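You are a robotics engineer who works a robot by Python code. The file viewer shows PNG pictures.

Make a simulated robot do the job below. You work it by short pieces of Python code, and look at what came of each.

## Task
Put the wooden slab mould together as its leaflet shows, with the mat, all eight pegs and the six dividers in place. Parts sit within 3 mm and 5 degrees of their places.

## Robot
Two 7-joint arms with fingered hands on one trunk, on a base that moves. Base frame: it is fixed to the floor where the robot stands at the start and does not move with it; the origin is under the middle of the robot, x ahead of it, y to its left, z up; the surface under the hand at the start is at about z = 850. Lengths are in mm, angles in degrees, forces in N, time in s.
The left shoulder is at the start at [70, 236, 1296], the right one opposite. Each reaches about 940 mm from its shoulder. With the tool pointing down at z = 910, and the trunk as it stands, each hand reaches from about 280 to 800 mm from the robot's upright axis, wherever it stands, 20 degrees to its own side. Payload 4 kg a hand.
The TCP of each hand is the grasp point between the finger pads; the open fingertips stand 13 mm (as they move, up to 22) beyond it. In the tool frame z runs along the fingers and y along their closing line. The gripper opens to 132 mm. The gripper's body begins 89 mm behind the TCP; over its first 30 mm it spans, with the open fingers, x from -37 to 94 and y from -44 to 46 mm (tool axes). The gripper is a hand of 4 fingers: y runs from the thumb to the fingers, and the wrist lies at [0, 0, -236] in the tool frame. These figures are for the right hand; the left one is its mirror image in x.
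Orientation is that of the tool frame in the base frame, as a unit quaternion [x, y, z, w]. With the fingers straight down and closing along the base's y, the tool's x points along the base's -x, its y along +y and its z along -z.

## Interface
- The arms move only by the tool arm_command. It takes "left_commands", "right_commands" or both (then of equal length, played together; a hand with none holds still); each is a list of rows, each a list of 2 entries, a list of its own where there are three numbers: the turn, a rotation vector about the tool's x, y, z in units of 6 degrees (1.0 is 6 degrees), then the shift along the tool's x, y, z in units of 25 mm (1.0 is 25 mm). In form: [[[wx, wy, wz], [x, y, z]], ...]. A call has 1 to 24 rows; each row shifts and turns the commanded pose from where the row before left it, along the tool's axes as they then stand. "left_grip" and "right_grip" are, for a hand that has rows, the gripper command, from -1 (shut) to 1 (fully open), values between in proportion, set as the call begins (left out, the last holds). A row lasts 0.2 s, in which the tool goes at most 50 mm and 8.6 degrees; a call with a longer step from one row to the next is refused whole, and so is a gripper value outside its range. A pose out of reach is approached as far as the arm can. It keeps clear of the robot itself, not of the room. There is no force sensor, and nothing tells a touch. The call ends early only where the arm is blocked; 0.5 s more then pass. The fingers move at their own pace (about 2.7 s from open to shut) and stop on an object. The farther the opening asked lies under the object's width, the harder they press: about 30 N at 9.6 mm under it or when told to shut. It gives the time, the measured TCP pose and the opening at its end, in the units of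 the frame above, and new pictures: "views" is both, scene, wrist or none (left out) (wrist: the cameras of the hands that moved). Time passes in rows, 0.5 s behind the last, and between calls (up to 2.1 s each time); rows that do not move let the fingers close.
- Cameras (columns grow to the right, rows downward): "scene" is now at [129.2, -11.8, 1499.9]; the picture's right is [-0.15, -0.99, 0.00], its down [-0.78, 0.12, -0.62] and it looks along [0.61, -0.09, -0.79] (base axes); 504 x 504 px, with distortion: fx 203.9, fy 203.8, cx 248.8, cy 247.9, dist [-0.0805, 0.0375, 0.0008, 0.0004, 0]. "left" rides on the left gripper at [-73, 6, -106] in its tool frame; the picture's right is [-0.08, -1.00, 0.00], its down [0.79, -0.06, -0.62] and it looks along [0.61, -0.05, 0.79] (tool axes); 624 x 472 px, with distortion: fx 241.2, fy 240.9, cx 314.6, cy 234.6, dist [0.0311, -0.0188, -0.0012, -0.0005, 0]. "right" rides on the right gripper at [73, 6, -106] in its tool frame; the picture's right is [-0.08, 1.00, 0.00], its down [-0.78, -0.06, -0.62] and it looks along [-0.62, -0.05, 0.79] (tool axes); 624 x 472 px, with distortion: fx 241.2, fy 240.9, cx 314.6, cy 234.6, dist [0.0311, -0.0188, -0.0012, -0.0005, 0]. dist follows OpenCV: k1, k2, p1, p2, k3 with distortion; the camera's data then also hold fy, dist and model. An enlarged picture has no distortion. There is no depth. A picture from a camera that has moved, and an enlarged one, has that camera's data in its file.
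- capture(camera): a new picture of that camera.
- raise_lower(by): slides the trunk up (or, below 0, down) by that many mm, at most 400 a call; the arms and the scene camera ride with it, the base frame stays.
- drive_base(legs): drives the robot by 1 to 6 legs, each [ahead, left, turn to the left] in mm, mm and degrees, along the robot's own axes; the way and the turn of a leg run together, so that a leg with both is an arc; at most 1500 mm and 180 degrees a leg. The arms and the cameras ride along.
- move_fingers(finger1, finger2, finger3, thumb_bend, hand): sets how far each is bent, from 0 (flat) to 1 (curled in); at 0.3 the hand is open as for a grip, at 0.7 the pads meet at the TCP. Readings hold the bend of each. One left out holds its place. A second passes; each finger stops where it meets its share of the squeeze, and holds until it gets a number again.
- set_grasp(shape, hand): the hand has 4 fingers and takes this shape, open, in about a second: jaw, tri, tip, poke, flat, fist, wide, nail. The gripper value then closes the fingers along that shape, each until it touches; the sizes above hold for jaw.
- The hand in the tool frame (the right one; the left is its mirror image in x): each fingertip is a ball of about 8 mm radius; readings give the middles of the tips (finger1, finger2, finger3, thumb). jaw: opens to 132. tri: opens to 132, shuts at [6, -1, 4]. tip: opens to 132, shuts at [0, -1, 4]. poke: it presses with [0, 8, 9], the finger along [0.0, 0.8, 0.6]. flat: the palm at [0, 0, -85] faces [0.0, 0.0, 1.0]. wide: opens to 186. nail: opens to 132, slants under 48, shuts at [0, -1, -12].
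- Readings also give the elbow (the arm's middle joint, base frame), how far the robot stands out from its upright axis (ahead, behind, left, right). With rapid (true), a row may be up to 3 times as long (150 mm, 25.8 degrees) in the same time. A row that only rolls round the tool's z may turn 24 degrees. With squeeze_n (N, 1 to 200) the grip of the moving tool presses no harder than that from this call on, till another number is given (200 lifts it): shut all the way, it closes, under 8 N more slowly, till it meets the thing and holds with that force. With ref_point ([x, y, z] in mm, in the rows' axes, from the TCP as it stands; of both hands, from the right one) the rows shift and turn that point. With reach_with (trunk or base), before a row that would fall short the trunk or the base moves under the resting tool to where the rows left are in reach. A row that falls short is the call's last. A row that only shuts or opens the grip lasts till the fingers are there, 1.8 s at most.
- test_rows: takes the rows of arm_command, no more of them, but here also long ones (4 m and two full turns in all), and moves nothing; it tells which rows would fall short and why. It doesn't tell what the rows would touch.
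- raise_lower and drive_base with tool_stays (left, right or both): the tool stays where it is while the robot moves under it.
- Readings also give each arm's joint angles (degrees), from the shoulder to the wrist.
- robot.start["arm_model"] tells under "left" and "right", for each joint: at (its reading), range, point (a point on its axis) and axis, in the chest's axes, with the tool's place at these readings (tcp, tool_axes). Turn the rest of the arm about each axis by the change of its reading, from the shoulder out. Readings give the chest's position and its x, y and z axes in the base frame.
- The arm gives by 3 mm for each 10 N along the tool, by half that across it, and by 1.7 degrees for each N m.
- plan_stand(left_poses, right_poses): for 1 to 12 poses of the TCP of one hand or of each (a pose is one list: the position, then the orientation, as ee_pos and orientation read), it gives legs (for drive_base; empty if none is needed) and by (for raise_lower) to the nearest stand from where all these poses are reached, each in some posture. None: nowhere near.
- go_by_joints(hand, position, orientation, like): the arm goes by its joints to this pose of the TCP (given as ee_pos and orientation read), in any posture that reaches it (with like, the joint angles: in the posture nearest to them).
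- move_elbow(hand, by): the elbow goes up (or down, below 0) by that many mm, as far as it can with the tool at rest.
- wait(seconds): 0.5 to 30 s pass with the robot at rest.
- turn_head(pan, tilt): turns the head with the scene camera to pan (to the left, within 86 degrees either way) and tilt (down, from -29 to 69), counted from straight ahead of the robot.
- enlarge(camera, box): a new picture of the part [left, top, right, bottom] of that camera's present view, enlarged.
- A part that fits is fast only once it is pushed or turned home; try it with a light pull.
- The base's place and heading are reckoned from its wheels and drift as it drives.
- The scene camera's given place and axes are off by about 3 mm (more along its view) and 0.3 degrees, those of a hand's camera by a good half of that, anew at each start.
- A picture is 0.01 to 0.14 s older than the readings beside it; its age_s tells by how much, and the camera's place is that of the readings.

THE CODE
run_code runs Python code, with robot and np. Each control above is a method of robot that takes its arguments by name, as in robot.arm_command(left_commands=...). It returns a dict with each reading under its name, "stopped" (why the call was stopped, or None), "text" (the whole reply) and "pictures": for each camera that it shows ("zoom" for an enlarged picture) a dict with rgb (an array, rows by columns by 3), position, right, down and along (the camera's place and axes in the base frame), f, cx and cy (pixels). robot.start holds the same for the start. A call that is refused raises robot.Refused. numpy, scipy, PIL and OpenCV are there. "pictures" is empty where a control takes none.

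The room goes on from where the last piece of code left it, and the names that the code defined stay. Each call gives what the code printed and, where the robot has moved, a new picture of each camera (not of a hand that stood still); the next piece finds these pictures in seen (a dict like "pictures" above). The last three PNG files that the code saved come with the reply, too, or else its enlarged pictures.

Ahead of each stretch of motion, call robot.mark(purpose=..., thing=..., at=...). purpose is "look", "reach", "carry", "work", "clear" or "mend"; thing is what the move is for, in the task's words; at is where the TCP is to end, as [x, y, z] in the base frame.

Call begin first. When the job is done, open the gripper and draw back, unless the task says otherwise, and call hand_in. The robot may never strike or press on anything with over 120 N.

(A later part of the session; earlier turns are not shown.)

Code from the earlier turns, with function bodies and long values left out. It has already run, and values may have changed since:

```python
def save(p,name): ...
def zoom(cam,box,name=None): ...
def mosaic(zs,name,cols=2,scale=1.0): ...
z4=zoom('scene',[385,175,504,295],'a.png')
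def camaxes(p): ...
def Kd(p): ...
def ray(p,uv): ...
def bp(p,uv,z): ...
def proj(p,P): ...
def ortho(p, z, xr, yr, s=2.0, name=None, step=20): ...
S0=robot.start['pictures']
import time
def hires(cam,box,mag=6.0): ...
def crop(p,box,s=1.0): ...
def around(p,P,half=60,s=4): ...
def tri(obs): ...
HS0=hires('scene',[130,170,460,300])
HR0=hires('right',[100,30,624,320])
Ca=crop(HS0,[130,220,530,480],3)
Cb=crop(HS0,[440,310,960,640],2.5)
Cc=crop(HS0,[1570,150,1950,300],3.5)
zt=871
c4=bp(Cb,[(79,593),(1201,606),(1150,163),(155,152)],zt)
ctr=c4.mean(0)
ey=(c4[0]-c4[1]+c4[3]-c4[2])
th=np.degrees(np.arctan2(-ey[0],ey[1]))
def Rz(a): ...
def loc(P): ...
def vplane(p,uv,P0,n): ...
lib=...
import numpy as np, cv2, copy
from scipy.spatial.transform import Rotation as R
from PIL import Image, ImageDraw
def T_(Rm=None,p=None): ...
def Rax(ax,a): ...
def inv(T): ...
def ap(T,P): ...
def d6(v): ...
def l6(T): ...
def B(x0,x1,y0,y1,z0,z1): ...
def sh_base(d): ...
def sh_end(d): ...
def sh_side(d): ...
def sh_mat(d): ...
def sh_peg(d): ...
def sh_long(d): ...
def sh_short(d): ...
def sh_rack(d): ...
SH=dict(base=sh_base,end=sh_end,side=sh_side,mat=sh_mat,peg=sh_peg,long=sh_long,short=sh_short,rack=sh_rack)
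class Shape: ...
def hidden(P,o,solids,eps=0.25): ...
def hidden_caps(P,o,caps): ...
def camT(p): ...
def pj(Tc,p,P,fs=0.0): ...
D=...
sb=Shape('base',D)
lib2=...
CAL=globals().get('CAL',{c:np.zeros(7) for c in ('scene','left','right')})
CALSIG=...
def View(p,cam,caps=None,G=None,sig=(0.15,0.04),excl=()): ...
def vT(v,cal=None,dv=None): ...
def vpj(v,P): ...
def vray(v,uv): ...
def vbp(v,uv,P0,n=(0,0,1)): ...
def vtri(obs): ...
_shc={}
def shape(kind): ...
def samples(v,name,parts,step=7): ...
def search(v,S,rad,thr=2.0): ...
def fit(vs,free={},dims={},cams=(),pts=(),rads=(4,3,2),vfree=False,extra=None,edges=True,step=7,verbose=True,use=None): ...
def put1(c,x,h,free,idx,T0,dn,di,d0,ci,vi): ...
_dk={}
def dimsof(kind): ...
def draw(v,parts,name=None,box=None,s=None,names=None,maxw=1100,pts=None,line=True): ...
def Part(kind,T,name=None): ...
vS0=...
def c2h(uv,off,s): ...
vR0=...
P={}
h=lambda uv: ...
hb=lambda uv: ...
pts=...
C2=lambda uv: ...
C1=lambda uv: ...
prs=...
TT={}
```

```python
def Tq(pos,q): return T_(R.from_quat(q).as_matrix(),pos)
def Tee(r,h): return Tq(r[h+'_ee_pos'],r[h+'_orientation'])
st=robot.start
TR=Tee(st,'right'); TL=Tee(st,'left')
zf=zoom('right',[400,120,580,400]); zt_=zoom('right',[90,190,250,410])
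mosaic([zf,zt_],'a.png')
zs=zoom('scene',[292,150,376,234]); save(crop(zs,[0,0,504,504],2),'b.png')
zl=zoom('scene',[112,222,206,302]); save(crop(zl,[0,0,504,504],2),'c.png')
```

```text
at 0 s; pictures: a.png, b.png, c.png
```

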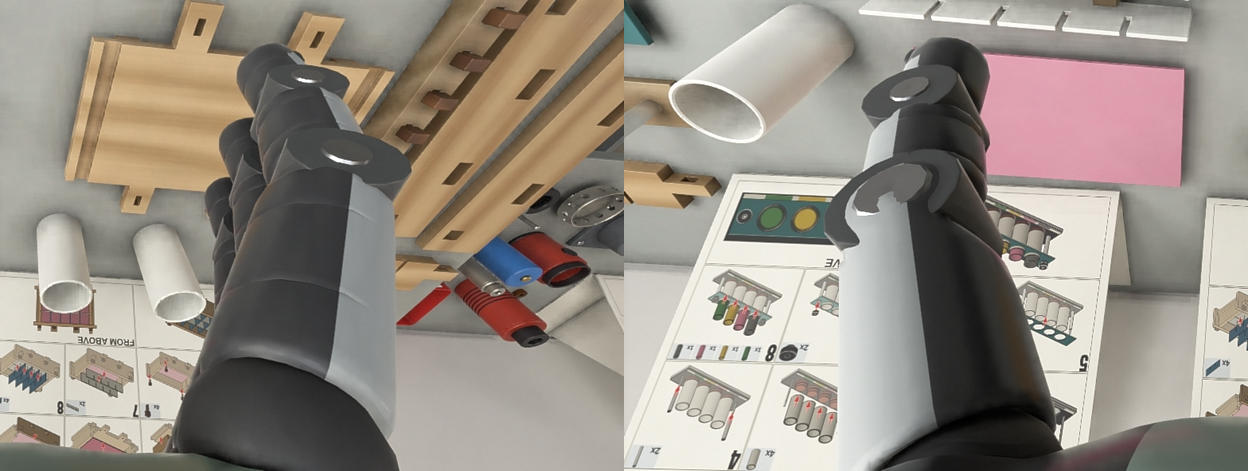

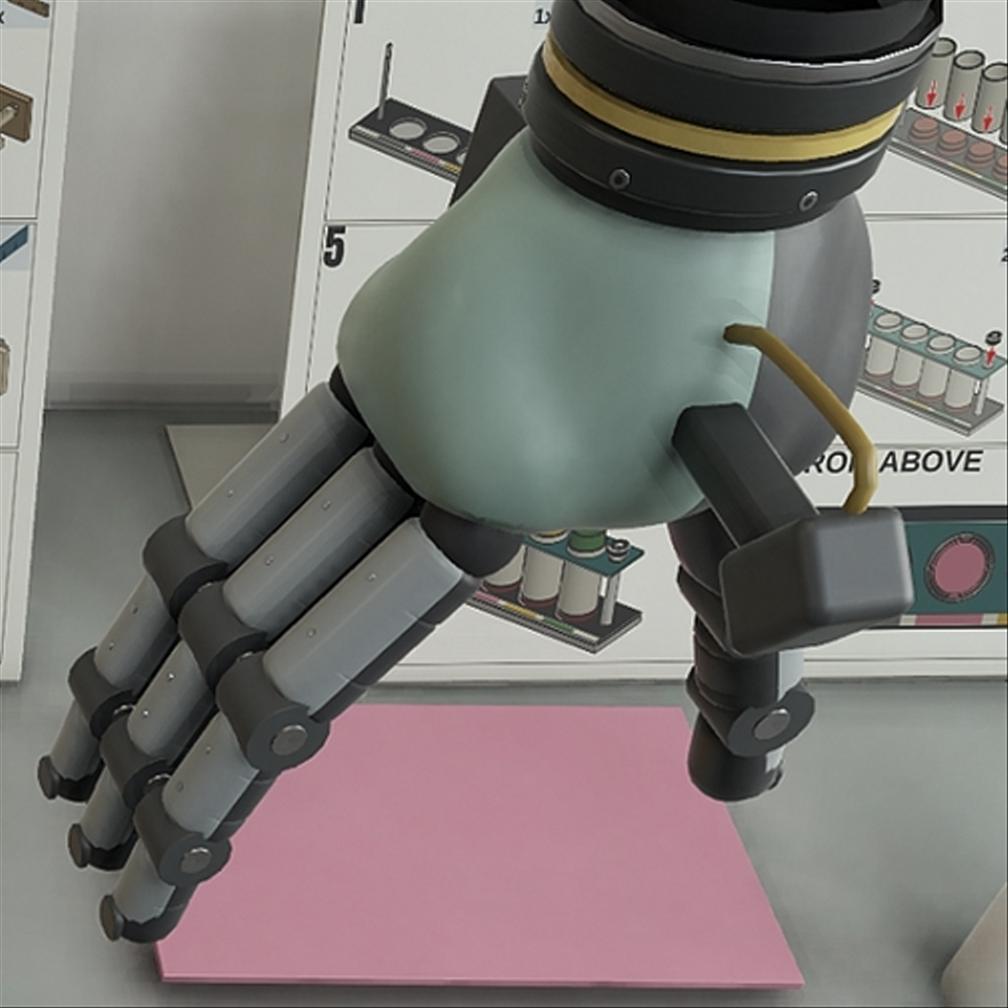

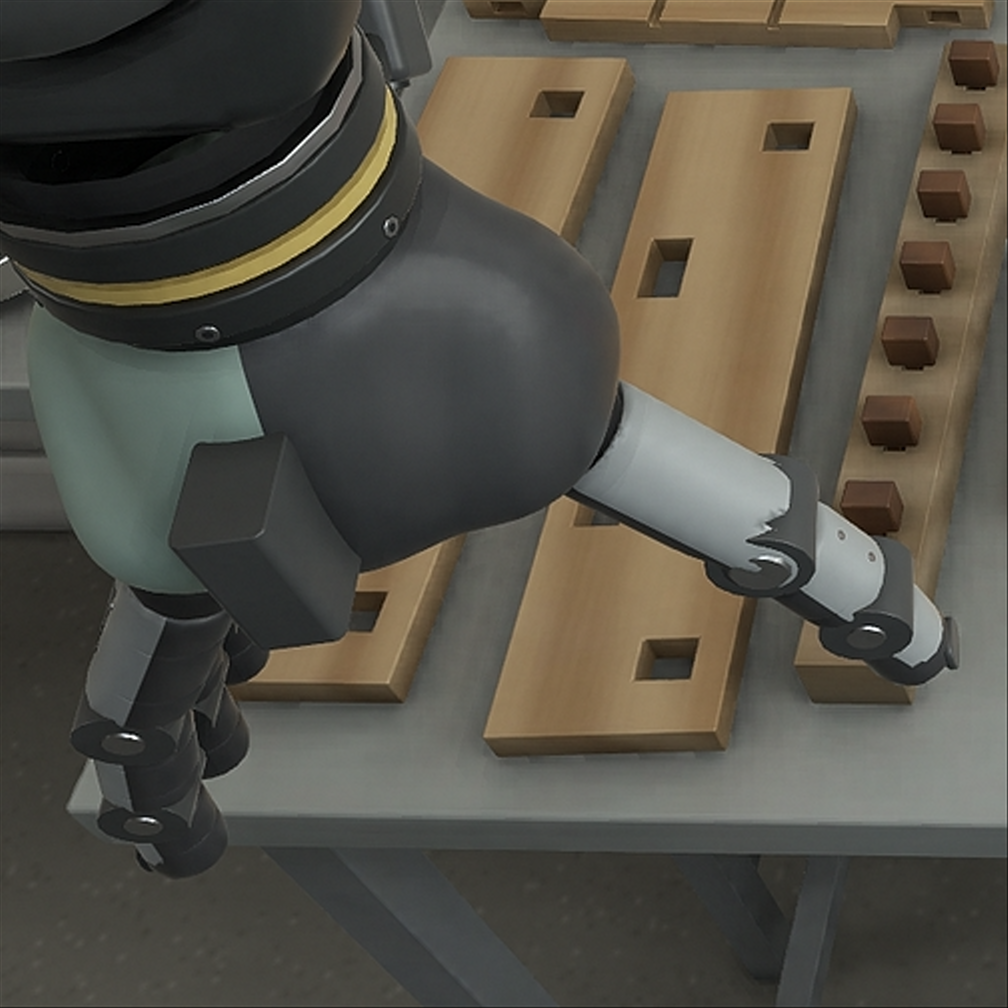

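```python
vzs=View(crop(zs,[0,0,504,504],2),'scene'); vzf=View(zf,'right'); vzt=View(zt_,'right'); vzl=View(crop(zl,[0,0,504,504],2),'scene')
for nm,a,v,b in [('f_dip',(196,858),vzf,(307,76)),('f_pip',(288,738),vzf,(346,152)),('t_dip',(771,723),vzt,(909-624,88))]:
    X,e=vtri([(vzs,a),(v,b)]); print(nm,ap(inv(TR),X),e)
for nm,v,b,x in [('f_dip',vzf,(307,76),32.5),('f_pip',vzf,(346,152),33.5),('t_dip',vzt,(909-624,88),10),('t_pip',vzt,(889-624,186),11)]:
    print(nm,ap(inv(TR),vbp(v,b,ap(TR,[x,0,0]),TR[:3,0])))
print('discs',ap(inv(TR),vbp(vzf,[(267,70),(350,88),(282,142),(410,165)],ap(TR,[32.5,0,0]),TR[:3,0])))
print('left',ap(inv(TL),vbp(vzl,[(865,636),(760,572)],ap(TL,[10,0,0]),TL[:3,0])),ap(inv(TL),vbp(vzl,[(142,824),(122,742)],ap(TL,[33,0,0]),TL[:3,0])))
print('box',ap(inv(TL),vbp(vzl,[(172,545),(265,545),(345,635),(260,650)],ap(TL,[60,0,0]),TL[:3,0])))
```

```text
f_dip [ 32.38  68.2  -16.39] [0.29, 0.29]
f_pip [ 32.97  57.08 -48.36] [0.12, 0.12]
t_dip [ 13.5  -69.94 -19.16] [0.91, 0.91]
f_dip [[ 32.5   68.26 -16.02]]
f_pip [[ 33.5   56.49 -48.92]]
t_dip [[ 10.   -75.39 -14.19]]
t_pip [[ 11.   -62.13 -45.15]]
discs [[ 32.5   61.53 -11.06]
 [ 32.5   73.21 -23.58]
 [ 32.5   49.22 -43.13]
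 [ 32.5   64.87 -52.24]]
left [[ 10.   -72.83 -13.79]
 [ 10.   -58.3  -42.39]] [[ 33.    66.85 -17.08]
 [ 33.    56.05 -47.69]]
box [[  60.     -1.28 -140.8 ]
 [  60.    -13.11 -137.95]
 [  60.    -14.14 -112.03]
 [  60.     -0.84 -111.  ]]
at 0 s; pictures: none, as the robot has not moved
```

```python
M=P['base']['T'].copy(); ZT=M[2,3]-D['bH']
ha=lambda uv:c2h(uv,(130,220),3); hc=lambda uv:c2h(uv,(1570,150),3.5)
def frame(o,xa,ya):
    xa=np.array(xa,float);xa/=np.linalg.norm(xa);ya=np.array(ya,float);ya=ya-xa*(xa@ya);ya/=np.linalg.norm(ya)
    return T_(np.c_[xa,ya,np.cross(xa,ya)],o)
UP=np.array([0,0,1.])
def end_from(c): # far-left, far-right, near-right, near-left of the top face
    xa=(c[0]-c[1])+(c[3]-c[2]); return frame((c[0]+c[1])/2-[0,0,D['eT']/2],-xa,UP)
P['endL']=Part('end',end_from(vbp(vS0,ha([(264,53),(830,66),(785,209),(200,195)]),ZT+15)),'endL')
P['endR']=Part('end',end_from(vbp(vS0,hc([(265,99),(930,123),(1050,280),(364,249)]),ZT+15)),'endR')
print(P['endL']['T'])
def side_from(c): # far-left far-right near-right near-left ; bottom edge on the left
    ya=(c[0]-c[3])+(c[1]-c[2]); ya/=np.linalg.norm(ya); T=frame((c[0]+c[3])/2-[0,0,7],UP,ya)
    if T[:3,2]@(c[1]-c[0])<0: T=frame(T[:3,3],UP,-ya)
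    return T
P['side1']=Part('side',side_from(vbp(vzl,[(667,91),(852,89),(724,733),(484,738)],ZT+14)),'side1')
c=vbp(vzl,[(446,57),(626,58),(392,685)],ZT+14); c=np.vstack([c,c[2]+c[0]-c[1]])
P['side2']=Part('side',side_from(c),'side2')
for k in ('side1','side2','endL','endR'): print(k,l6(inv(M)@P[k]['T'])[:3], (inv(M)@P[k]['T'])[:3,:3].round(3).tolist())
X,e=vtri([(vzl,(795,664)),(vR0,h((1426,295)))]); print('rack nl',ap(inv(M),X),e); zr=X[2]
print(ap(inv(M),vbp(vS0,ha([(884,240),(1022,241)]),zr)),ap(inv(M),vbp(vR0,h([(1426,295),(1319,283)]),zr)),ap(inv(M),vbp(vR0,h([(1240,265)]),ZT)))
X,e=vtri([(vzl,(840,506)),(vR0,h((1304,487)))]); print('peg',ap(inv(M),X),e); zp=X[2]
print(ap(inv(M),vbp(vS0,ha([(893,235),(963,235),(891,264),(962,264),(783,701),(860,701),(776,737),(855,737)]),zp)))
save(crop(HR0,[2500,500,3100,1200],1.8),'a.png')
```

```text
[[ -0.19  -0.    -0.98 927.65]
 [ -0.98  -0.     0.19 195.44]
 [ -0.     1.     0.   855.65]
 [  0.     0.     0.     1.  ]]
side1 [-22.67 327.7  -19.  ] [[0.0, -0.999, 0.053], [0.0, -0.053, -0.999], [1.0, 0.0, 0.0]]
side2 [ -3.05 438.31 -19.  ] [[0.0, -1.0, 0.003], [0.0, -0.003, -1.0], [1.0, 0.0, 0.0]]
endL [235.29 324.31 -18.5 ] [[-0.02, 0.0, -1.0], [-1.0, 0.0, 0.02], [0.0, 1.0, 0.0]]
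endR [ 329.13 -892.25  -18.5 ] [[-0.052, 0.0, -0.999], [-0.999, 0.0, 0.052], [0.0, 1.0, 0.0]]
rack nl [-156.57  214.68    1.31] [0.18, 0.18]
[[151.66 214.71   1.31]
 [151.81 179.11   1.31]] [[-156.43  214.87    1.31]
 [-156.41  180.46    1.31]] [[-156.29  180.92  -26.  ]]
peg [-102.9   205.82   17.82] [0.42, 0.42]
[[135.91 206.65  17.82]
 [136.17 189.07  17.82]
 [125.44 205.41  17.82]
 [125.7  187.71  17.82]
 [-15.74 206.23  17.82]
 [-15.48 188.95  17.82]
 [-26.11 205.86  17.82]
 [-25.85 188.29  17.82]]
at 0 s; pictures: a.png
```

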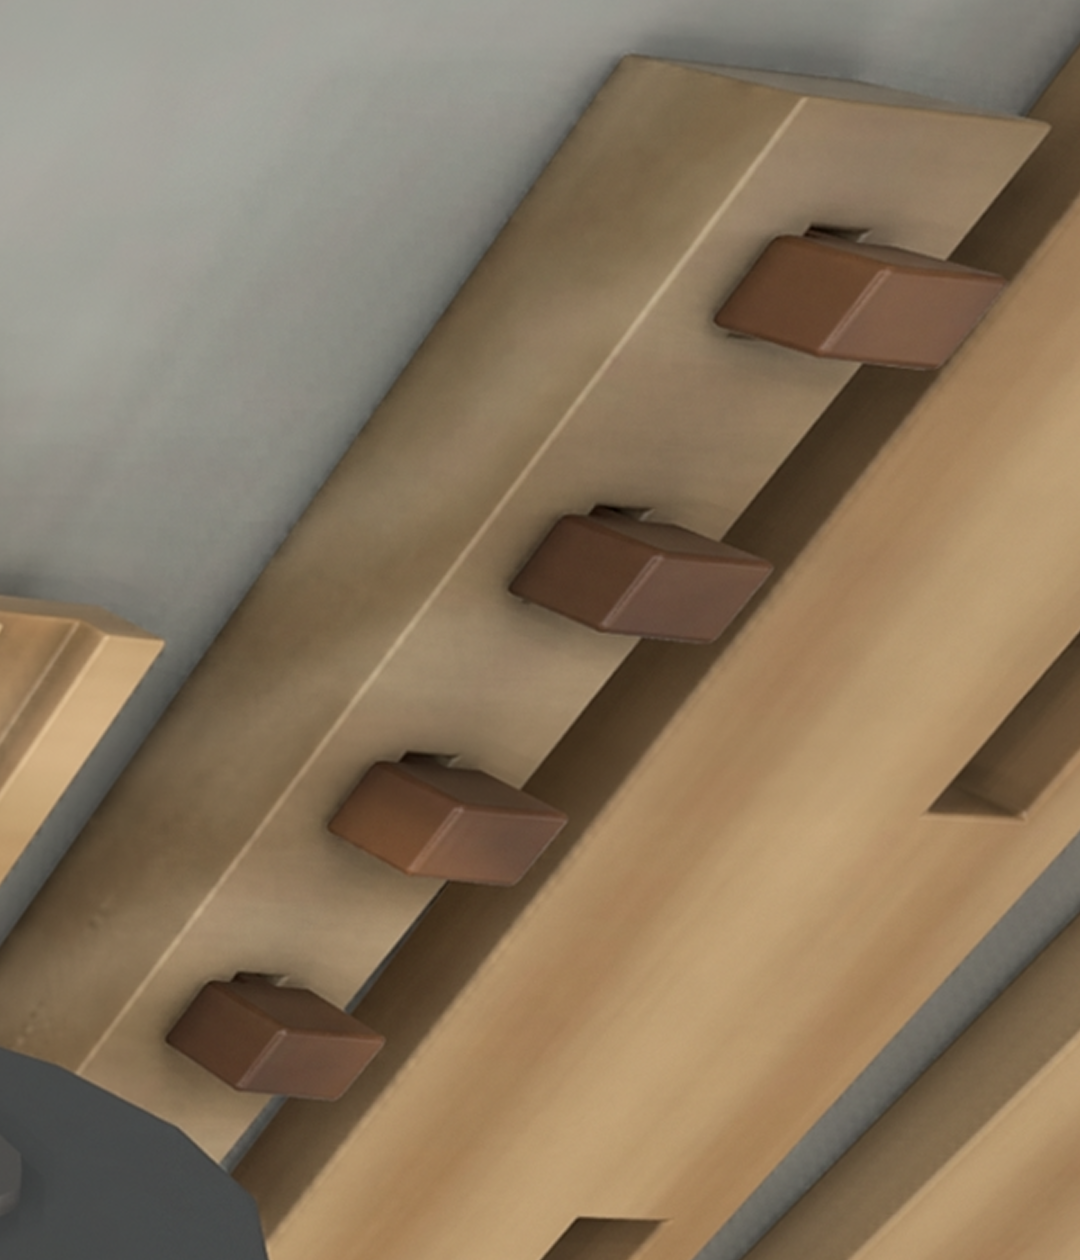

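```python
D.update(rL=154,rW=17.3,rH=27.5,pX=5.7,pY=9,pH=16,psx=5.7,psy=3,psl=24)
P['rack']=Part('rack',M@T_(None,[-2.4,197.3,1.5]),'rack')
for i in range(8): P['peg%d'%i]=Part('peg',M@T_(None,[-135+38*i,197.2,1.6]),'peg%d'%i)
def lev():
    r=[]
    zt=P['base']['T'][2,3]-D['bH']
    for k in ('side1','side2'): r.append((P[k]['T'][2,3]-D['sT']/2-zt)/.05)
    for k in ('endL','endR'): r.append((P[k]['T'][2,3]-D['eT']/2-zt)/.05)
    r.append((P['rack']['T'][2,3]-D['rH']-zt)/.05)
    return r
fr=[(P['base'],[5,5,5,.01,.01,1]),(P['rack'],[5,5,5,.01,.01,1])]+[(P[k],[5,5,5,2,.01,.01]) for k in ('side1','side2')]+[(P[k],[5,5,5,.01,2,.01]) for k in ('endL','endR')]+[(P['peg%d'%i],[3,3,3,.3,.3,2]) for i in range(8)]
dims={k:1.5 for k in D if k in dimsof('base')|dimsof('end')|dimsof('side')|dimsof('rack')|{'pX','pY','pH'}}
t0=time.time()
fit([(vS0,P),(vR0,P)],fr,dims,('scene','right'),rads=(6,4,3,2),extra=lev); print(time.time()-t0)
draw(vS0,P,'a.png',box=[100,220,950,720],s=1.8); draw(vR0,P,'b.png',box=[1400,500,3150,1650],s=.9);
```

```text
edges 3441 median |r| 0.19 px
  base moved [-0.26  0.14  0.94 -0.    0.   -0.12] sd [0.98 0.86 1.04 0.01 0.01 0.11]
  rack moved [-0.04 -0.77  1.14 -0.    0.   -0.  ] sd [1.02 0.9  1.05 0.01 0.01 0.13]
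  side1 moved [ 0.56 -0.43  0.06 -0.24  0.    0.  ] sd [1.05 1.06 1.01 0.12 0.01 0.01]
  side2 moved [ 0.56 -1.55 -0.08 -0.19 -0.   -0.  ] sd [1.05 1.17 1.17 0.13 0.01 0.01]
  endL moved [-0.71  0.26 -2.61  0.   -0.04  0.  ] sd [1.15 1.05 1.26 0.01 0.13 0.01]
  endR moved [-3.65  0.27  1.71  0.    0.04 -0.  ] sd [2.4  1.05 2.31 0.01 0.15 0.01]
  peg0 moved [-0.08 -1.59  1.83  0.06 -0.03 -0.18] sd [0.99 2.03 1.83 0.28 0.24 0.37]
  peg1 moved [ 0.1   0.16  0.4   0.15  0.06 -0.98] sd [0.97 0.98 1.06 0.27 0.27 0.43]
  peg2 moved [ 0.21  0.07  0.62  0.17  0.09 -0.45] sd [0.97 0.93 1.04 0.27 0.28 0.49]
  peg3 moved [ 0.28  0.06  0.56  0.14  0.08 -1.1 ] sd [0.98 0.94 1.04 0.27 0.28 0.6 ]
  peg4 moved [ 0.52  0.06 -0.02  0.    0.   -0.3 ] sd [2.02 1.16 2.24 0.3  0.3  1.74]
  peg5 moved [ 0.55 -0.06 -0.    0.   -0.   -0.24] sd [2.08 1.16 2.19 0.3  0.3  1.77]
  peg6 moved [ 0.44 -0.07 -0.02  0.01 -0.   -0.27] sd [2.15 1.16 2.13 0.3  0.3  1.77]
  peg7 moved [ 0.42 -0.15 -0.06  0.01 -0.   -0.2 ] sd [2.21 1.17 2.09 0.3  0.3  1.79]
  {'bW': (np.float64(78.75), np.float64(0.17)), 'bL': (np.float64(145.52), np.float64(0.31)), 'bT': (np.float64(14.07), np.float64(0.1)), 'btx': (np.float64(119.65), np.float64(0.26)), 'bty': (np.float64(54.84), np.float64(0.12)), 'btw': (np.float64(14.79), np.float64(0.05)), 'bf0': (np.float64(98.15), np.float64(0.25)), 'bf1': (np.float64(121.36), np.float64(0.3)), 'bH': (np.float64(26.38), np.float64(0.17)), 'gi': (np.float64(119.71), np.float64(0.26)), 'go': (np.float64(135.85), np.float64(0.29)), 'gd': (np.float64(6.1), np.float64(0.14)), 'm0': (np.float64(92.72), np.float64(0.21)), 'm1': (np.float64(107.41), np.float64(0.24)), 'mw': (np.float64(3.51), np.float64(0.05)), 'eT': (np.float64(14.43), np.float64(0.13)), 'eW': (np.float64(78.59), np.float64(0.21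)), 'eH': (np.float64(58.81), np.float64(0.23)), 'etx': (np.float64(119.43), np.float64(0.3)), 'et0': (np.float64(27.01), np.float64(0.23)), 'et1': (np.float64(44.73), np.float64(0.22)), 'es': (np.float64(26.9), np.float64(0.13)), 'esw': (np.float64(2.53), np.float64(0.11)), 'esd': (np.float64(4.35), np.float64(0.39)), 'em0': (np.float64(92.33), np.float64(0.43)), 'em1': (np.float64(106.56), np.float64(0.49)), 'emw': (np.float64(4.02), np.float64(0.18)), 'sT': (np.float64(14.01), np.float64(0.11)), 'sL': (np.float64(157.12), np.float64(0.33)), 'sH': (np.float64(79.73), np.float64(0.22)), 'sby': (np.float64(54.99), np.float64(0.13)), 'sbw': (np.float64(15.85), np.float64(0.07)), 'sb0': (np.float64(11.45), np.float64(0.14)), 'sb1': (np.float64(27.45), np.float64(0.15)), 'sey': (np.float64(127.96), np.float64(0.29)), 'sew': (np.float64(8.31), np.float64(0.09)), 'se0': (np.float64(47.33), np.float64(0.23)), 'se1': (np.float64(66.57), np.float64(0.22)), 'pX': (np.float64(5.75), np.float64(0.03)), 'pY': (np.float64(9.06), np.float64(0.06)), 'pH': (np.float64(16.22), np.float64(0.18)), 'rL': (np.float64(154.25), np.float64(0.42)), 'rW': (np.float64(17.45), np.float64(0.08)), 'rH': (np.float64(28.09), np.float64(0.15))}
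  scene [ 1.01  0.54  0.13  0.43 -0.09  0.31] 0.0006 sd [1.28 1.09 2.2  0.06 0.07 0.09]
  right [ 0.52 -1.78  1.56  0.09  0.06 -0.19] 0.0007 sd [1.04 0.94 1.4  0.04 0.07 0.09]
4.587494373321533
a.png box 100 220 scale 1.800
b.png box 1400 500 scale 0.900
at 0 s; pictures: a.png, b.png
```

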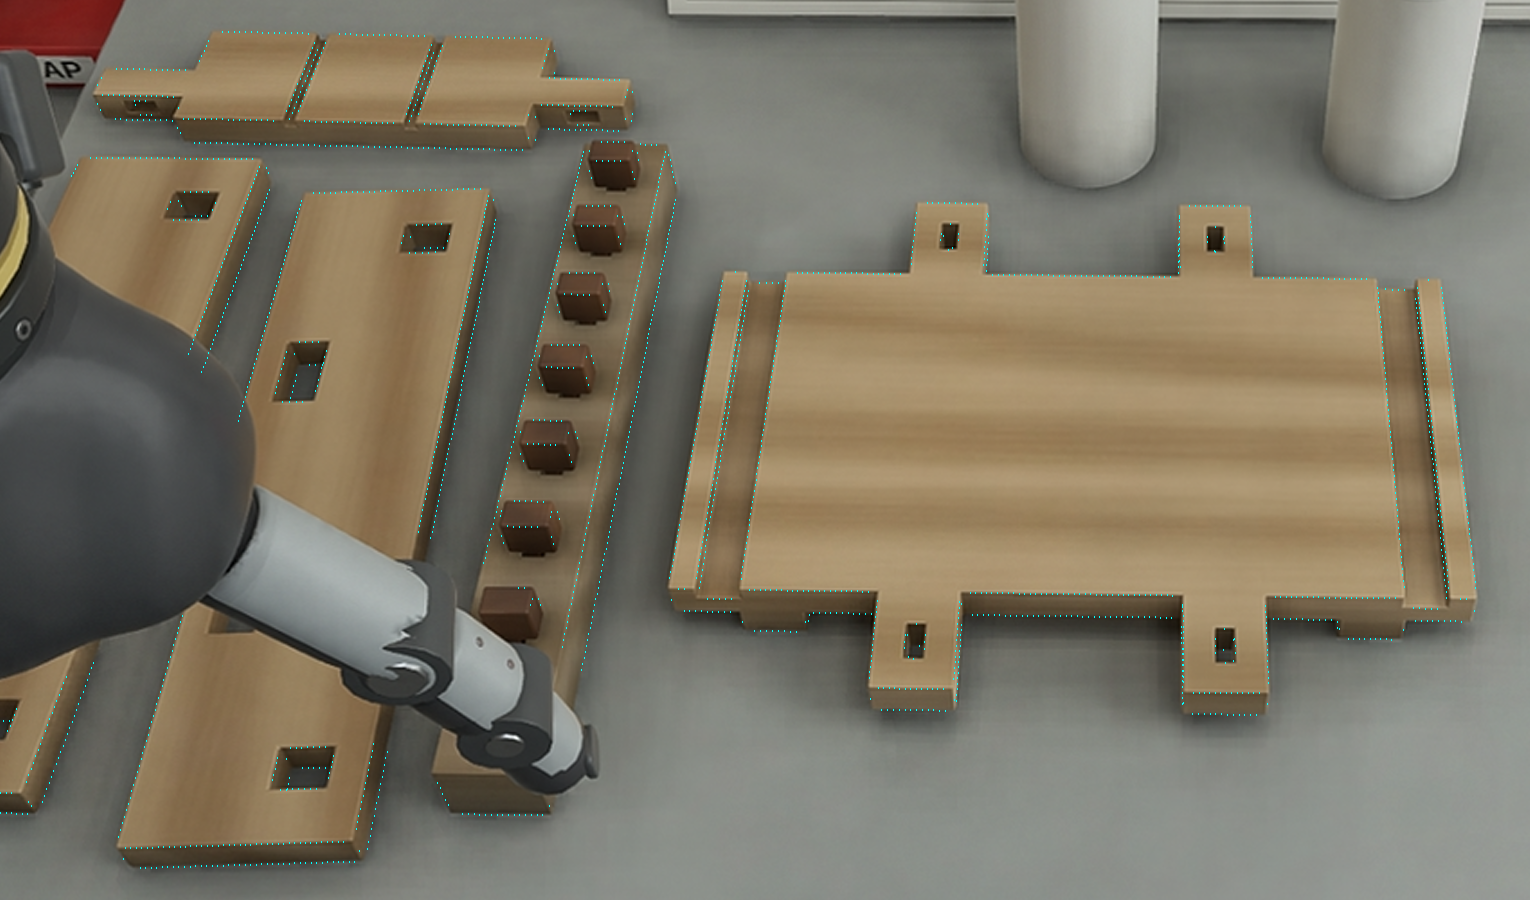

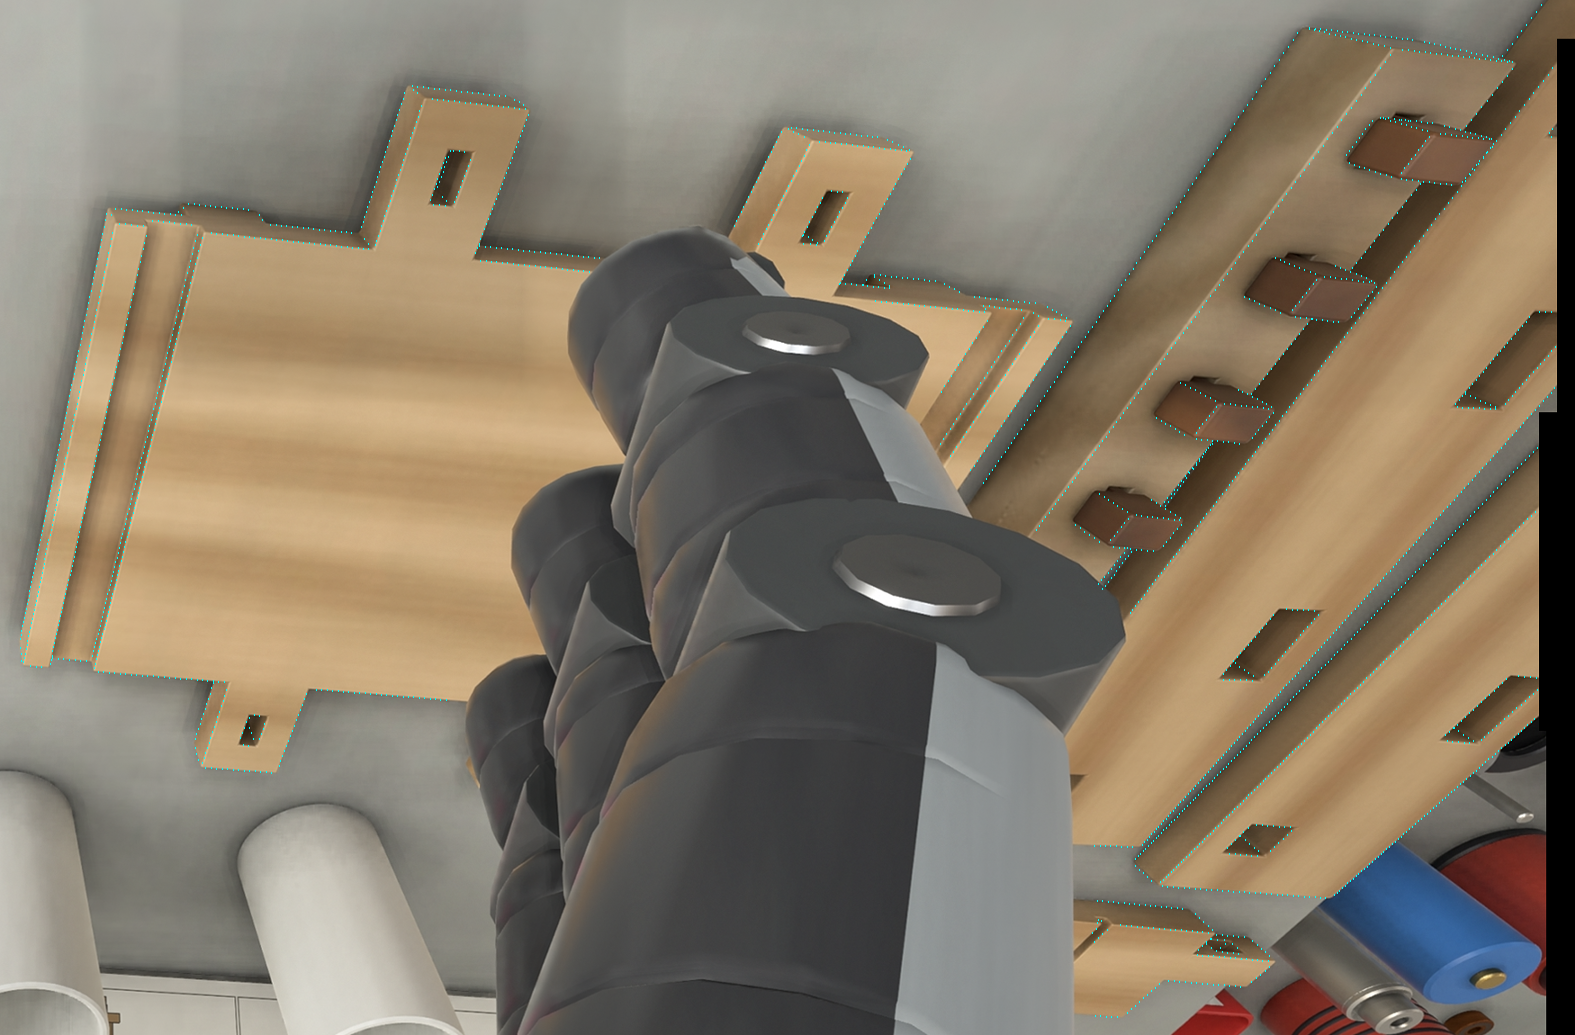

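```python
M=P['base']['T'].copy(); Mi=inv(M); ZT=M[2,3]-D['bH']; print('M',l6(M),'ZT',ZT)
for k,(a,b) in prs.items():
    X,e=vtri([(vS0,C1(a)),(vR0,C2(b))]); TT[k]=X; print(k,ap(Mi,X),e,end='; ')
print()
ztop=M[2,3]+27.5
tops={'k0':[(453,972),(1095,981)],'k1':[(418,850),(1041,859)],'k2':[(385,735),(989,742)],'k3':[(356,625),(940,633)],'l0':[(163,520),(1064,532)],'l1':[(144,425),(1018,435)]}
for k,uv in tops.items():
    c=vbp(vS0,C1(uv),ztop); ya=c[0]-c[1]; print(k,ap(Mi,c).round(1).tolist(),np.linalg.norm(ya).round(1)); xa=np.cross(ya,UP); xa/=np.linalg.norm(xa)
    P[k]=Part('short' if k[0]=='k' else 'long',frame(c.mean(0)-1.5*xa,xa,ya),k)
zm=TT['matNL'][2]; c=vbp(vS0,np.vstack([C1([(97,377),(877,385)]),[(1303,245)]]),zm); print('mat',ap(Mi,c))
P['mat']=Part('mat',frame((c[0]+c[2])/2,c[2]-c[1],c[0]-c[1]),'mat')
D.update(mX=77.5,mY=119,lL=122,kL=77.5)
dv=['k0','k1','k2','k3','l0','l1']
fit([(vS0,P),(vR0,P)],[(P[k],[3,3,3,.1,2,1]) for k in dv]+[(P['mat'],[3,3,4,.02,.02,1])],{k:1.5 for k in dimsof('long')|dimsof('short')|dimsof('mat')},rads=(4,3,2,2),use=dv+['mat'])
for k in dv+['mat']: print(k,l6(Mi@P[k]['T']))
draw(vS0,P,'a.png',box=[1000,225,1480,720],s=2); draw(vR0,P,'b.png',box=[150,150,1230,1550],s=.75);
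```

```text
M [639.87 -83.41 875.08  -0.     0.   -10.02] ZT 848.7003712708082
matNL [  86.05 -251.21  -13.37] [0.36, 0.36]; k0L [-150.48 -292.46   26.83] [0.06, 0.06]; k1L [-114.06 -292.42   25.82] [0.04, 0.04]; k1R [-115.09 -447.86   27.03] [0.08, 0.08]; k2L [ -77.94 -292.44   25.32] [0.19, 0.19]; k2R [ -79.23 -447.19   27.55] [0.02, 0.02]; k3L [ -41.98 -292.11   26.21] [0.03, 0.03]; k3R [ -43.01 -447.26   27.14] [0.15, 0.15]; l0L [  -6.36 -246.61   26.74] [0.22, 0.22]; l0R [  -8.03 -492.35   28.31] [0.06, 0.06]; l1L [  28.68 -246.82   27.54] [0.11, 0.11]; l1R [  27.06 -491.94   29.06] [0.02, 0.02]; k0Lb [-153.58 -291.74  -20.39] [0.1, 0.1]; rack [-170.   -308.06  -24.78] [0.22, 0.22]; 
k0 [[-150.9, -292.1, 27.5], [-150.9, -447.6, 27.5]] 155.5
k1 [[-115.2, -291.7, 27.5], [-115.4, -447.4, 27.5]] 155.7
k2 [[-79.4, -291.3, 27.5], [-79.2, -447.2, 27.5]] 155.9
k3 [[-43.0, -291.6, 27.5], [-43.3, -446.8, 27.5]] 155.3
l0 [[-6.8, -246.2, 27.5], [-7.4, -492.9, 27.5]] 246.7
l1 [[28.6, -246.9, 27.5], [28.5, -493.2, 27.5]] 246.3
mat [[  85.64 -251.34  -13.37]
 [  85.83 -489.93  -13.37]
 [ 242.88 -490.56  -13.37]]
edges 3310 median |r| 0.25 px
  k0 moved [ 0.2  -0.06 -0.4   0.02  0.03  0.02] sd [0.05 0.11 0.22 0.09 0.08 0.03]
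  k1 moved [ 0.52 -0.33 -0.34  0.04 -0.    0.09] sd [0.08 0.11 0.25 0.09 0.09 0.04]
  k2 moved [ 0.55 -0.8  -0.54  0.04 -0.03 -0.03] sd [0.12 0.13 0.31 0.09 0.11 0.05]
  k3 moved [ 0.38 -0.93 -0.69  0.04 -0.09  0.15] sd [0.17 0.14 0.36 0.09 0.13 0.06]
  l0 moved [-0.01 -0.44 -0.39 -0.11 -0.29  0.02] sd [0.14 0.11 0.25 0.07 0.14 0.04]
  l1 moved [ 0.21 -0.03 -0.29 -0.12 -0.33 -0.09] sd [0.18 0.12 0.28 0.07 0.17 0.04]
  mat moved [-1.09  0.54  1.59 -0.   -0.    0.22] sd [0.81 0.38 0.86 0.02 0.02 0.07]
  {'dT': (np.float64(3.75), np.float64(0.03)), 'mX': (np.float64(78.46), np.float64(0.2)), 'lp': (np.float64(48.8), np.float64(0.04)), 'kp': (np.float64(26.89), np.float64(0.05)), 'ld': (np.float64(22.94), np.float64(0.18)), 'mY': (np.float64(119.16), np.float64(0.32)), 'dH': (np.float64(47.73), np.float64(0.18)), 'kL': (np.float64(77.83), np.float64(0.06)), 'lL': (np.float64(122.81), np.float64(0.1)), 'mT': (np.float64(2.7), np.float64(0.22)), 'kd': (np.float64(22.91), np.float64(0.18)), 'kw': (np.float64(2.95), np.float64(0.04)), 'lw': (np.float64(2.79), np.float64(0.03))}
k0 [-152.17 -369.9    27.1     0.03    0.03    0.01]
k1 [-116.29 -369.88   27.15    0.04   -0.      0.02]
k2 [ -80.26 -370.04   26.95    0.04   -0.03    0.05]
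k3 [ -44.29 -370.12   26.81    0.04   -0.09    0.04]
l0 [  -8.59 -370.     27.11   -0.11   -0.29   -0.11]
l1 [  27.26 -370.08   27.21   -0.12   -0.33   -0.11]
mat [ 163.17 -370.41  -11.77    0.     -0.     -0.01]
a.png box 1000 225 scale 2.000
b.png box 150 150 scale 0.750
at 0 s; pictures: a.png, b.png
```

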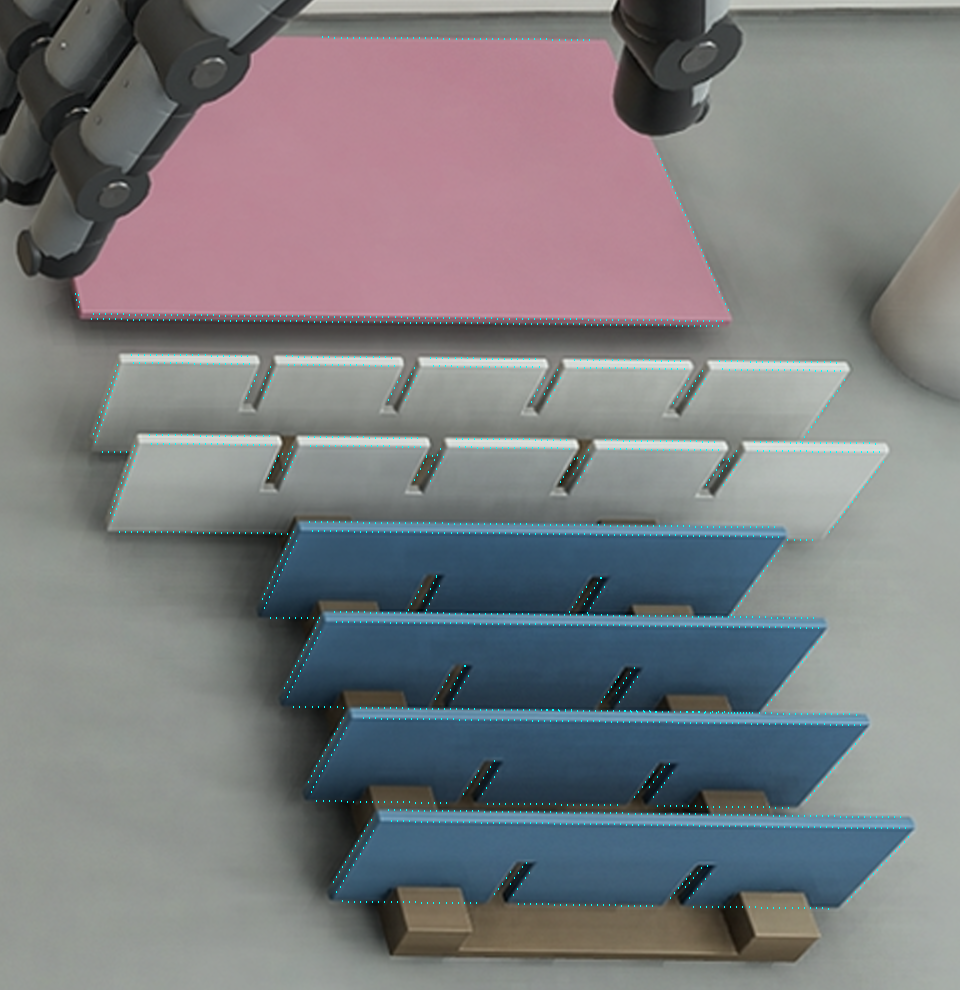

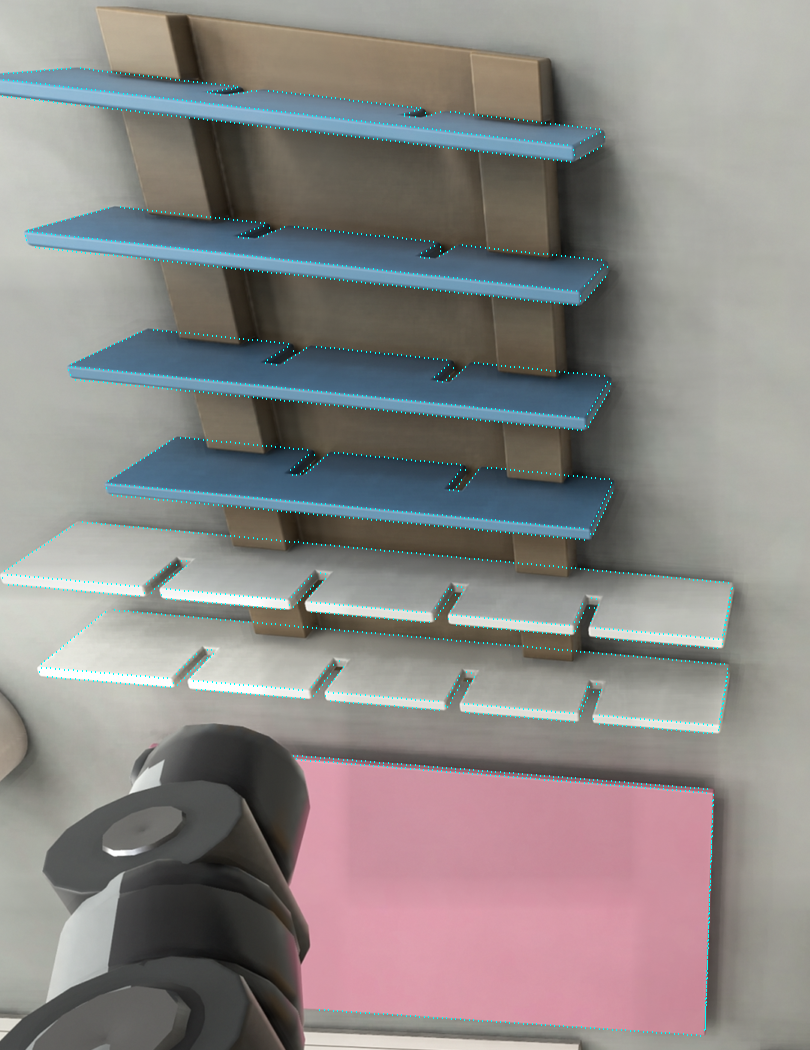

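```python
def m(Pw): return ap(Mi,Pw)
def w(Pm): return ap(M,Pm)
def height(v,base_xy,uv):
    o,d=vray(v,uv);d=d[0];t=((np.array(base_xy[:2])-o[:2])@d[:2])/(d[:2]@d[:2]);return o+d*t
for nm,a,b in [('tubeA',(704,186),(86,0)),('tubeB',(887,191),(0,0))]:
    pass
vfull=View(S0['right'],'right')
for nm,a,b in [('tubeA',(704,186),(412,302)),('tubeB',(887,191),(342,298)),('tubeC',(1562,285),(66,241))]:
    X,e=vtri([(vS0,a),(vfull,b)]);print(nm,m(X),e)
print('tubeA rim',m(vbp(vS0,[(664,186),(744,186)],M[2,3]+85)))
rb=vbp(vS0,[(1678,300)],ZT+8)[0];print('rod',m(rb),m(height(vS0,rb,(1765,199))))
print('strip',m(vbp(vS0,[(1621,282),(1655,330)],ZT+8)))
print('leaflet1 bottom',m(vbp(vS0,[(472,229),(970,232)],ZT)),'leaflet2 bottom',m(vbp(vS0,[(1587,228),(1400,231)],ZT)))
vs=View(S0['scene'],'scene')
for nm,a,b in [('leaf2 topR',(411,139.5),(18,421))]:
    X,e=vtri([(vs,a),(vfull,b)]);print(nm,m(X),e)
for uv in [(205,138.5),(298,138.5),(319,139),(411,139.5)]:
    print(uv,[m(vbp(vs,[uv],ZT+hh))[0].round(0).tolist() for hh in (180,200,220)])
z4v=View(z4,'scene'); rb=vbp(z4v,[(370,188)],ZT+8)[0];print('rod2',m(rb),m(height(z4v,rb,(455,116))))
tb=vbp(z4v,[(352,132)],ZT)[0];print('tubeD',m(tb),m(height(z4v,tb,(438,58))))
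print('wall',m(vbp(vS0,[(232,88),(1000,97),(1900,103)],ZT)))
print('robot in M',m([0,0,0]))
```

```text
tubeA [175.72  -1.16  89.98] [2.04, 2.04]
tubeB [ 182.11 -134.2    84.17] [0.3, 0.3]
tubeC [  76.88 -569.4    93.34] [0.85, 0.85]
tubeA rim [[185.16  28.34  85.  ]
 [185.94 -30.13  85.  ]]
rod [ 186.7  -770.11  -18.39] [ 186.83 -769.99   80.33]
strip [[ 207.17 -735.    -18.39]
 [ 152.54 -735.81  -18.39]]
leaflet1 bottom [[ 269.37  199.35  -26.38]
 [ 271.26 -223.84  -26.38]] leaflet2 bottom [[ 283.62 -746.48  -26.39]
 [ 277.54 -587.3   -26.39]]
leaf2 topR [ 425.06 -730.96  239.34] [3.15, 3.15]
(205, 138.5) [[615.0, 241.0, 154.0], [567.0, 230.0, 174.0], [519.0, 219.0, 194.0]]
(298, 138.5) [[620.0, -261.0, 154.0], [572.0, -251.0, 174.0], [523.0, -240.0, 194.0]]
(319, 139) [[619.0, -375.0, 154.0], [571.0, -360.0, 174.0], [523.0, -344.0, 194.0]]
(411, 139.5) [[640.0, -889.0, 154.0], [591.0, -852.0, 174.0], [542.0, -815.0, 194.0]]
rod2 [  185.01 -1048.44   -18.39] [  185.42 -1048.16    81.86]
tubeD [  292.8  -1106.67   -26.39] [  290.06 -1108.7     79.86]
wall [[  474.83   461.28   -26.37]
 [  469.01  -276.     -26.38]
 [  469.75 -1120.26   -26.39]]
robot in M [-644.61  -29.15 -875.09]
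at 0 s; pictures: none, as the robot has not moved
```

```python
za=zoom('scene',[330,280,504,400]); zb=zoom('scene',[120,280,290,400]); mosaic([za,zb],'a.png')
vs=View(S0['scene'],'scene')
print('feet',m(vbp(vs,[(446,350),(185,341),(245,373),(268,374),(220,380),(465,345),(500,343)],0)))
print('base front',[vbp(vs,[(245,374)],zz).round(0).tolist() for zz in (100,200,300)])
lib3=r'''
AM=robot.start['arm_model']
def fk_all(h,q,chest):
    a=AM[h];T=np.eye(4);pts=[];axs=[]
    for i in range(7):
        ax=np.array(a['axis'][i]);ax=ax/np.linalg.norm(ax);p=np.array(a['point'][i])
        pts.append(ap(chest@T,p));axs.append((chest@T)[:3,:3]@ax)
        Rm=R.from_rotvec(ax*np.radians(q[i]-a['at'][i])).as_matrix();T=T@T_(Rm,p-Rm@p)
    U,_,Vt=np.linalg.svd(np.array(a['tool_axes']).T)
    return chest@T@T_(U@Vt,a['tcp']),np.array(pts),np.array(axs)
def chestT(r):
    U,_,Vt=np.linalg.svd(np.array(r['chest axes']).T);return T_(U@Vt,r['chest position'])
def ik(h,Tg,q0,chest,n=60,cen=0.02):
    q=np.array(q0,float);rg=np.array(AM[h]['range']);mid=rg.mean(1);hw=(rg[:,1]-rg[:,0])/2
    for it in range(n):
        T,p,a=fk_all(h,q,chest);e=np.r_[Tg[:3,3]-T[:3,3],300*R.from_matrix(Tg[:3,:3]@T[:3,:3].T).as_rotvec()]
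        J=np.vstack([np.cross(a,T[:3,3]-p).T,300*a.T]);u=(q-mid)/hw
        Wi=np.diag(1/(1+20*np.abs(u)**10));Jp=Wi@J.T@np.linalg.inv(J@Wi@J.T+100*np.eye(6))
        dq=Jp@e+((np.eye(7)-np.linalg.pinv(J)@J)@(-cen*10*u**7) if it<n-10 else 0)
        dq*=min(1,0.25/(np.abs(dq).max()+1e-9));q=np.clip(q+np.degrees(dq),rg[:,0],rg[:,1])
    T,p,a=fk_all(h,q,chest)
    return q,np.linalg.norm(Tg[:3,3]-T[:3,3]),np.degrees(np.linalg.norm(R.from_matrix(Tg[:3,:3]@T[:3,:3].T).as_rotvec())),p[3]
def tool(pos,zdir,ydir):
    z=np.array(zdir,float);z/=np.linalg.norm(z);y=np.array(ydir,float);y=y-z*(y@z);y/=np.linalg.norm(y)
    return T_(np.c_[np.cross(y,z),y,z],pos)
def lerp(A,Bq,s): return T_(A[:3,:3]@R.from_rotvec(s*R.from_matrix(A[:3,:3].T@Bq[:3,:3]).as_rotvec()).as_matrix(),A[:3,3]*(1-s)+Bq[:3,3]*s)
def pose7(T): return [float(v) for v in np.r_[T[:3,3],R.from_matrix(T[:3,:3]).as_quat()]]
'''
open('lib3.py','w').write(lib3); exec(lib3)
ch=chestT(st)
for hh in ('left','right'):
    T,p,a=fk_all(hh,st[hh+'_joint angles'],ch); print(T[:3,3],st[hh+'_ee_pos'],p[3],st[hh+'_elbow'],np.linalg.norm(np.diff(p,axis=0),axis=1))
DN=(0,0,-1)
G=M@tool([298,-937,-5],DN,(-1,0,0))
print(robot.plan_stand(right_poses=[pose7(G)]))
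```

```text
feet [[ -196.53 -1365.65  -875.1 ]
 [ -160.66   441.59  -875.08]
 [ -346.77    15.    -875.09]
 [ -349.98  -132.46  -875.09]
 [ -389.67   171.91  -875.09]
 [ -159.67 -1512.93  -875.1 ]
 [ -132.82 -1746.22  -875.11]]
base front [[[284.0, -8.0, 100.0]], [[273.0, -8.0, 200.0]], [[262.0, -9.0, 300.0]]]
[ 380.57  147.64 1105.4 ] [384.6, 148.7, 1104.3] [ 318.96  429.13 1443.95] [320.7, 428.2, 1443.1] [ 73.2  104.23 245.15 281.88  78.47  55.  ]
[ 482.79 -277.43 1145.82] [487.2, -276.3, 1143.7] [ 233.44 -423.91 1538.83] [231.7, -424.9, 1540.8] [ 73.2  104.26 245.11 281.93  78.5   55.  ]
{'stopped': None, 'text': 'legs: [[375.0, -375.0, 0.0]]\nby: -100.0', 'legs': [[375.0, -375.0, 0.0]], 'by': -100.0, 'pictures': {}}
at 0 s; pictures: scene, a.png
```

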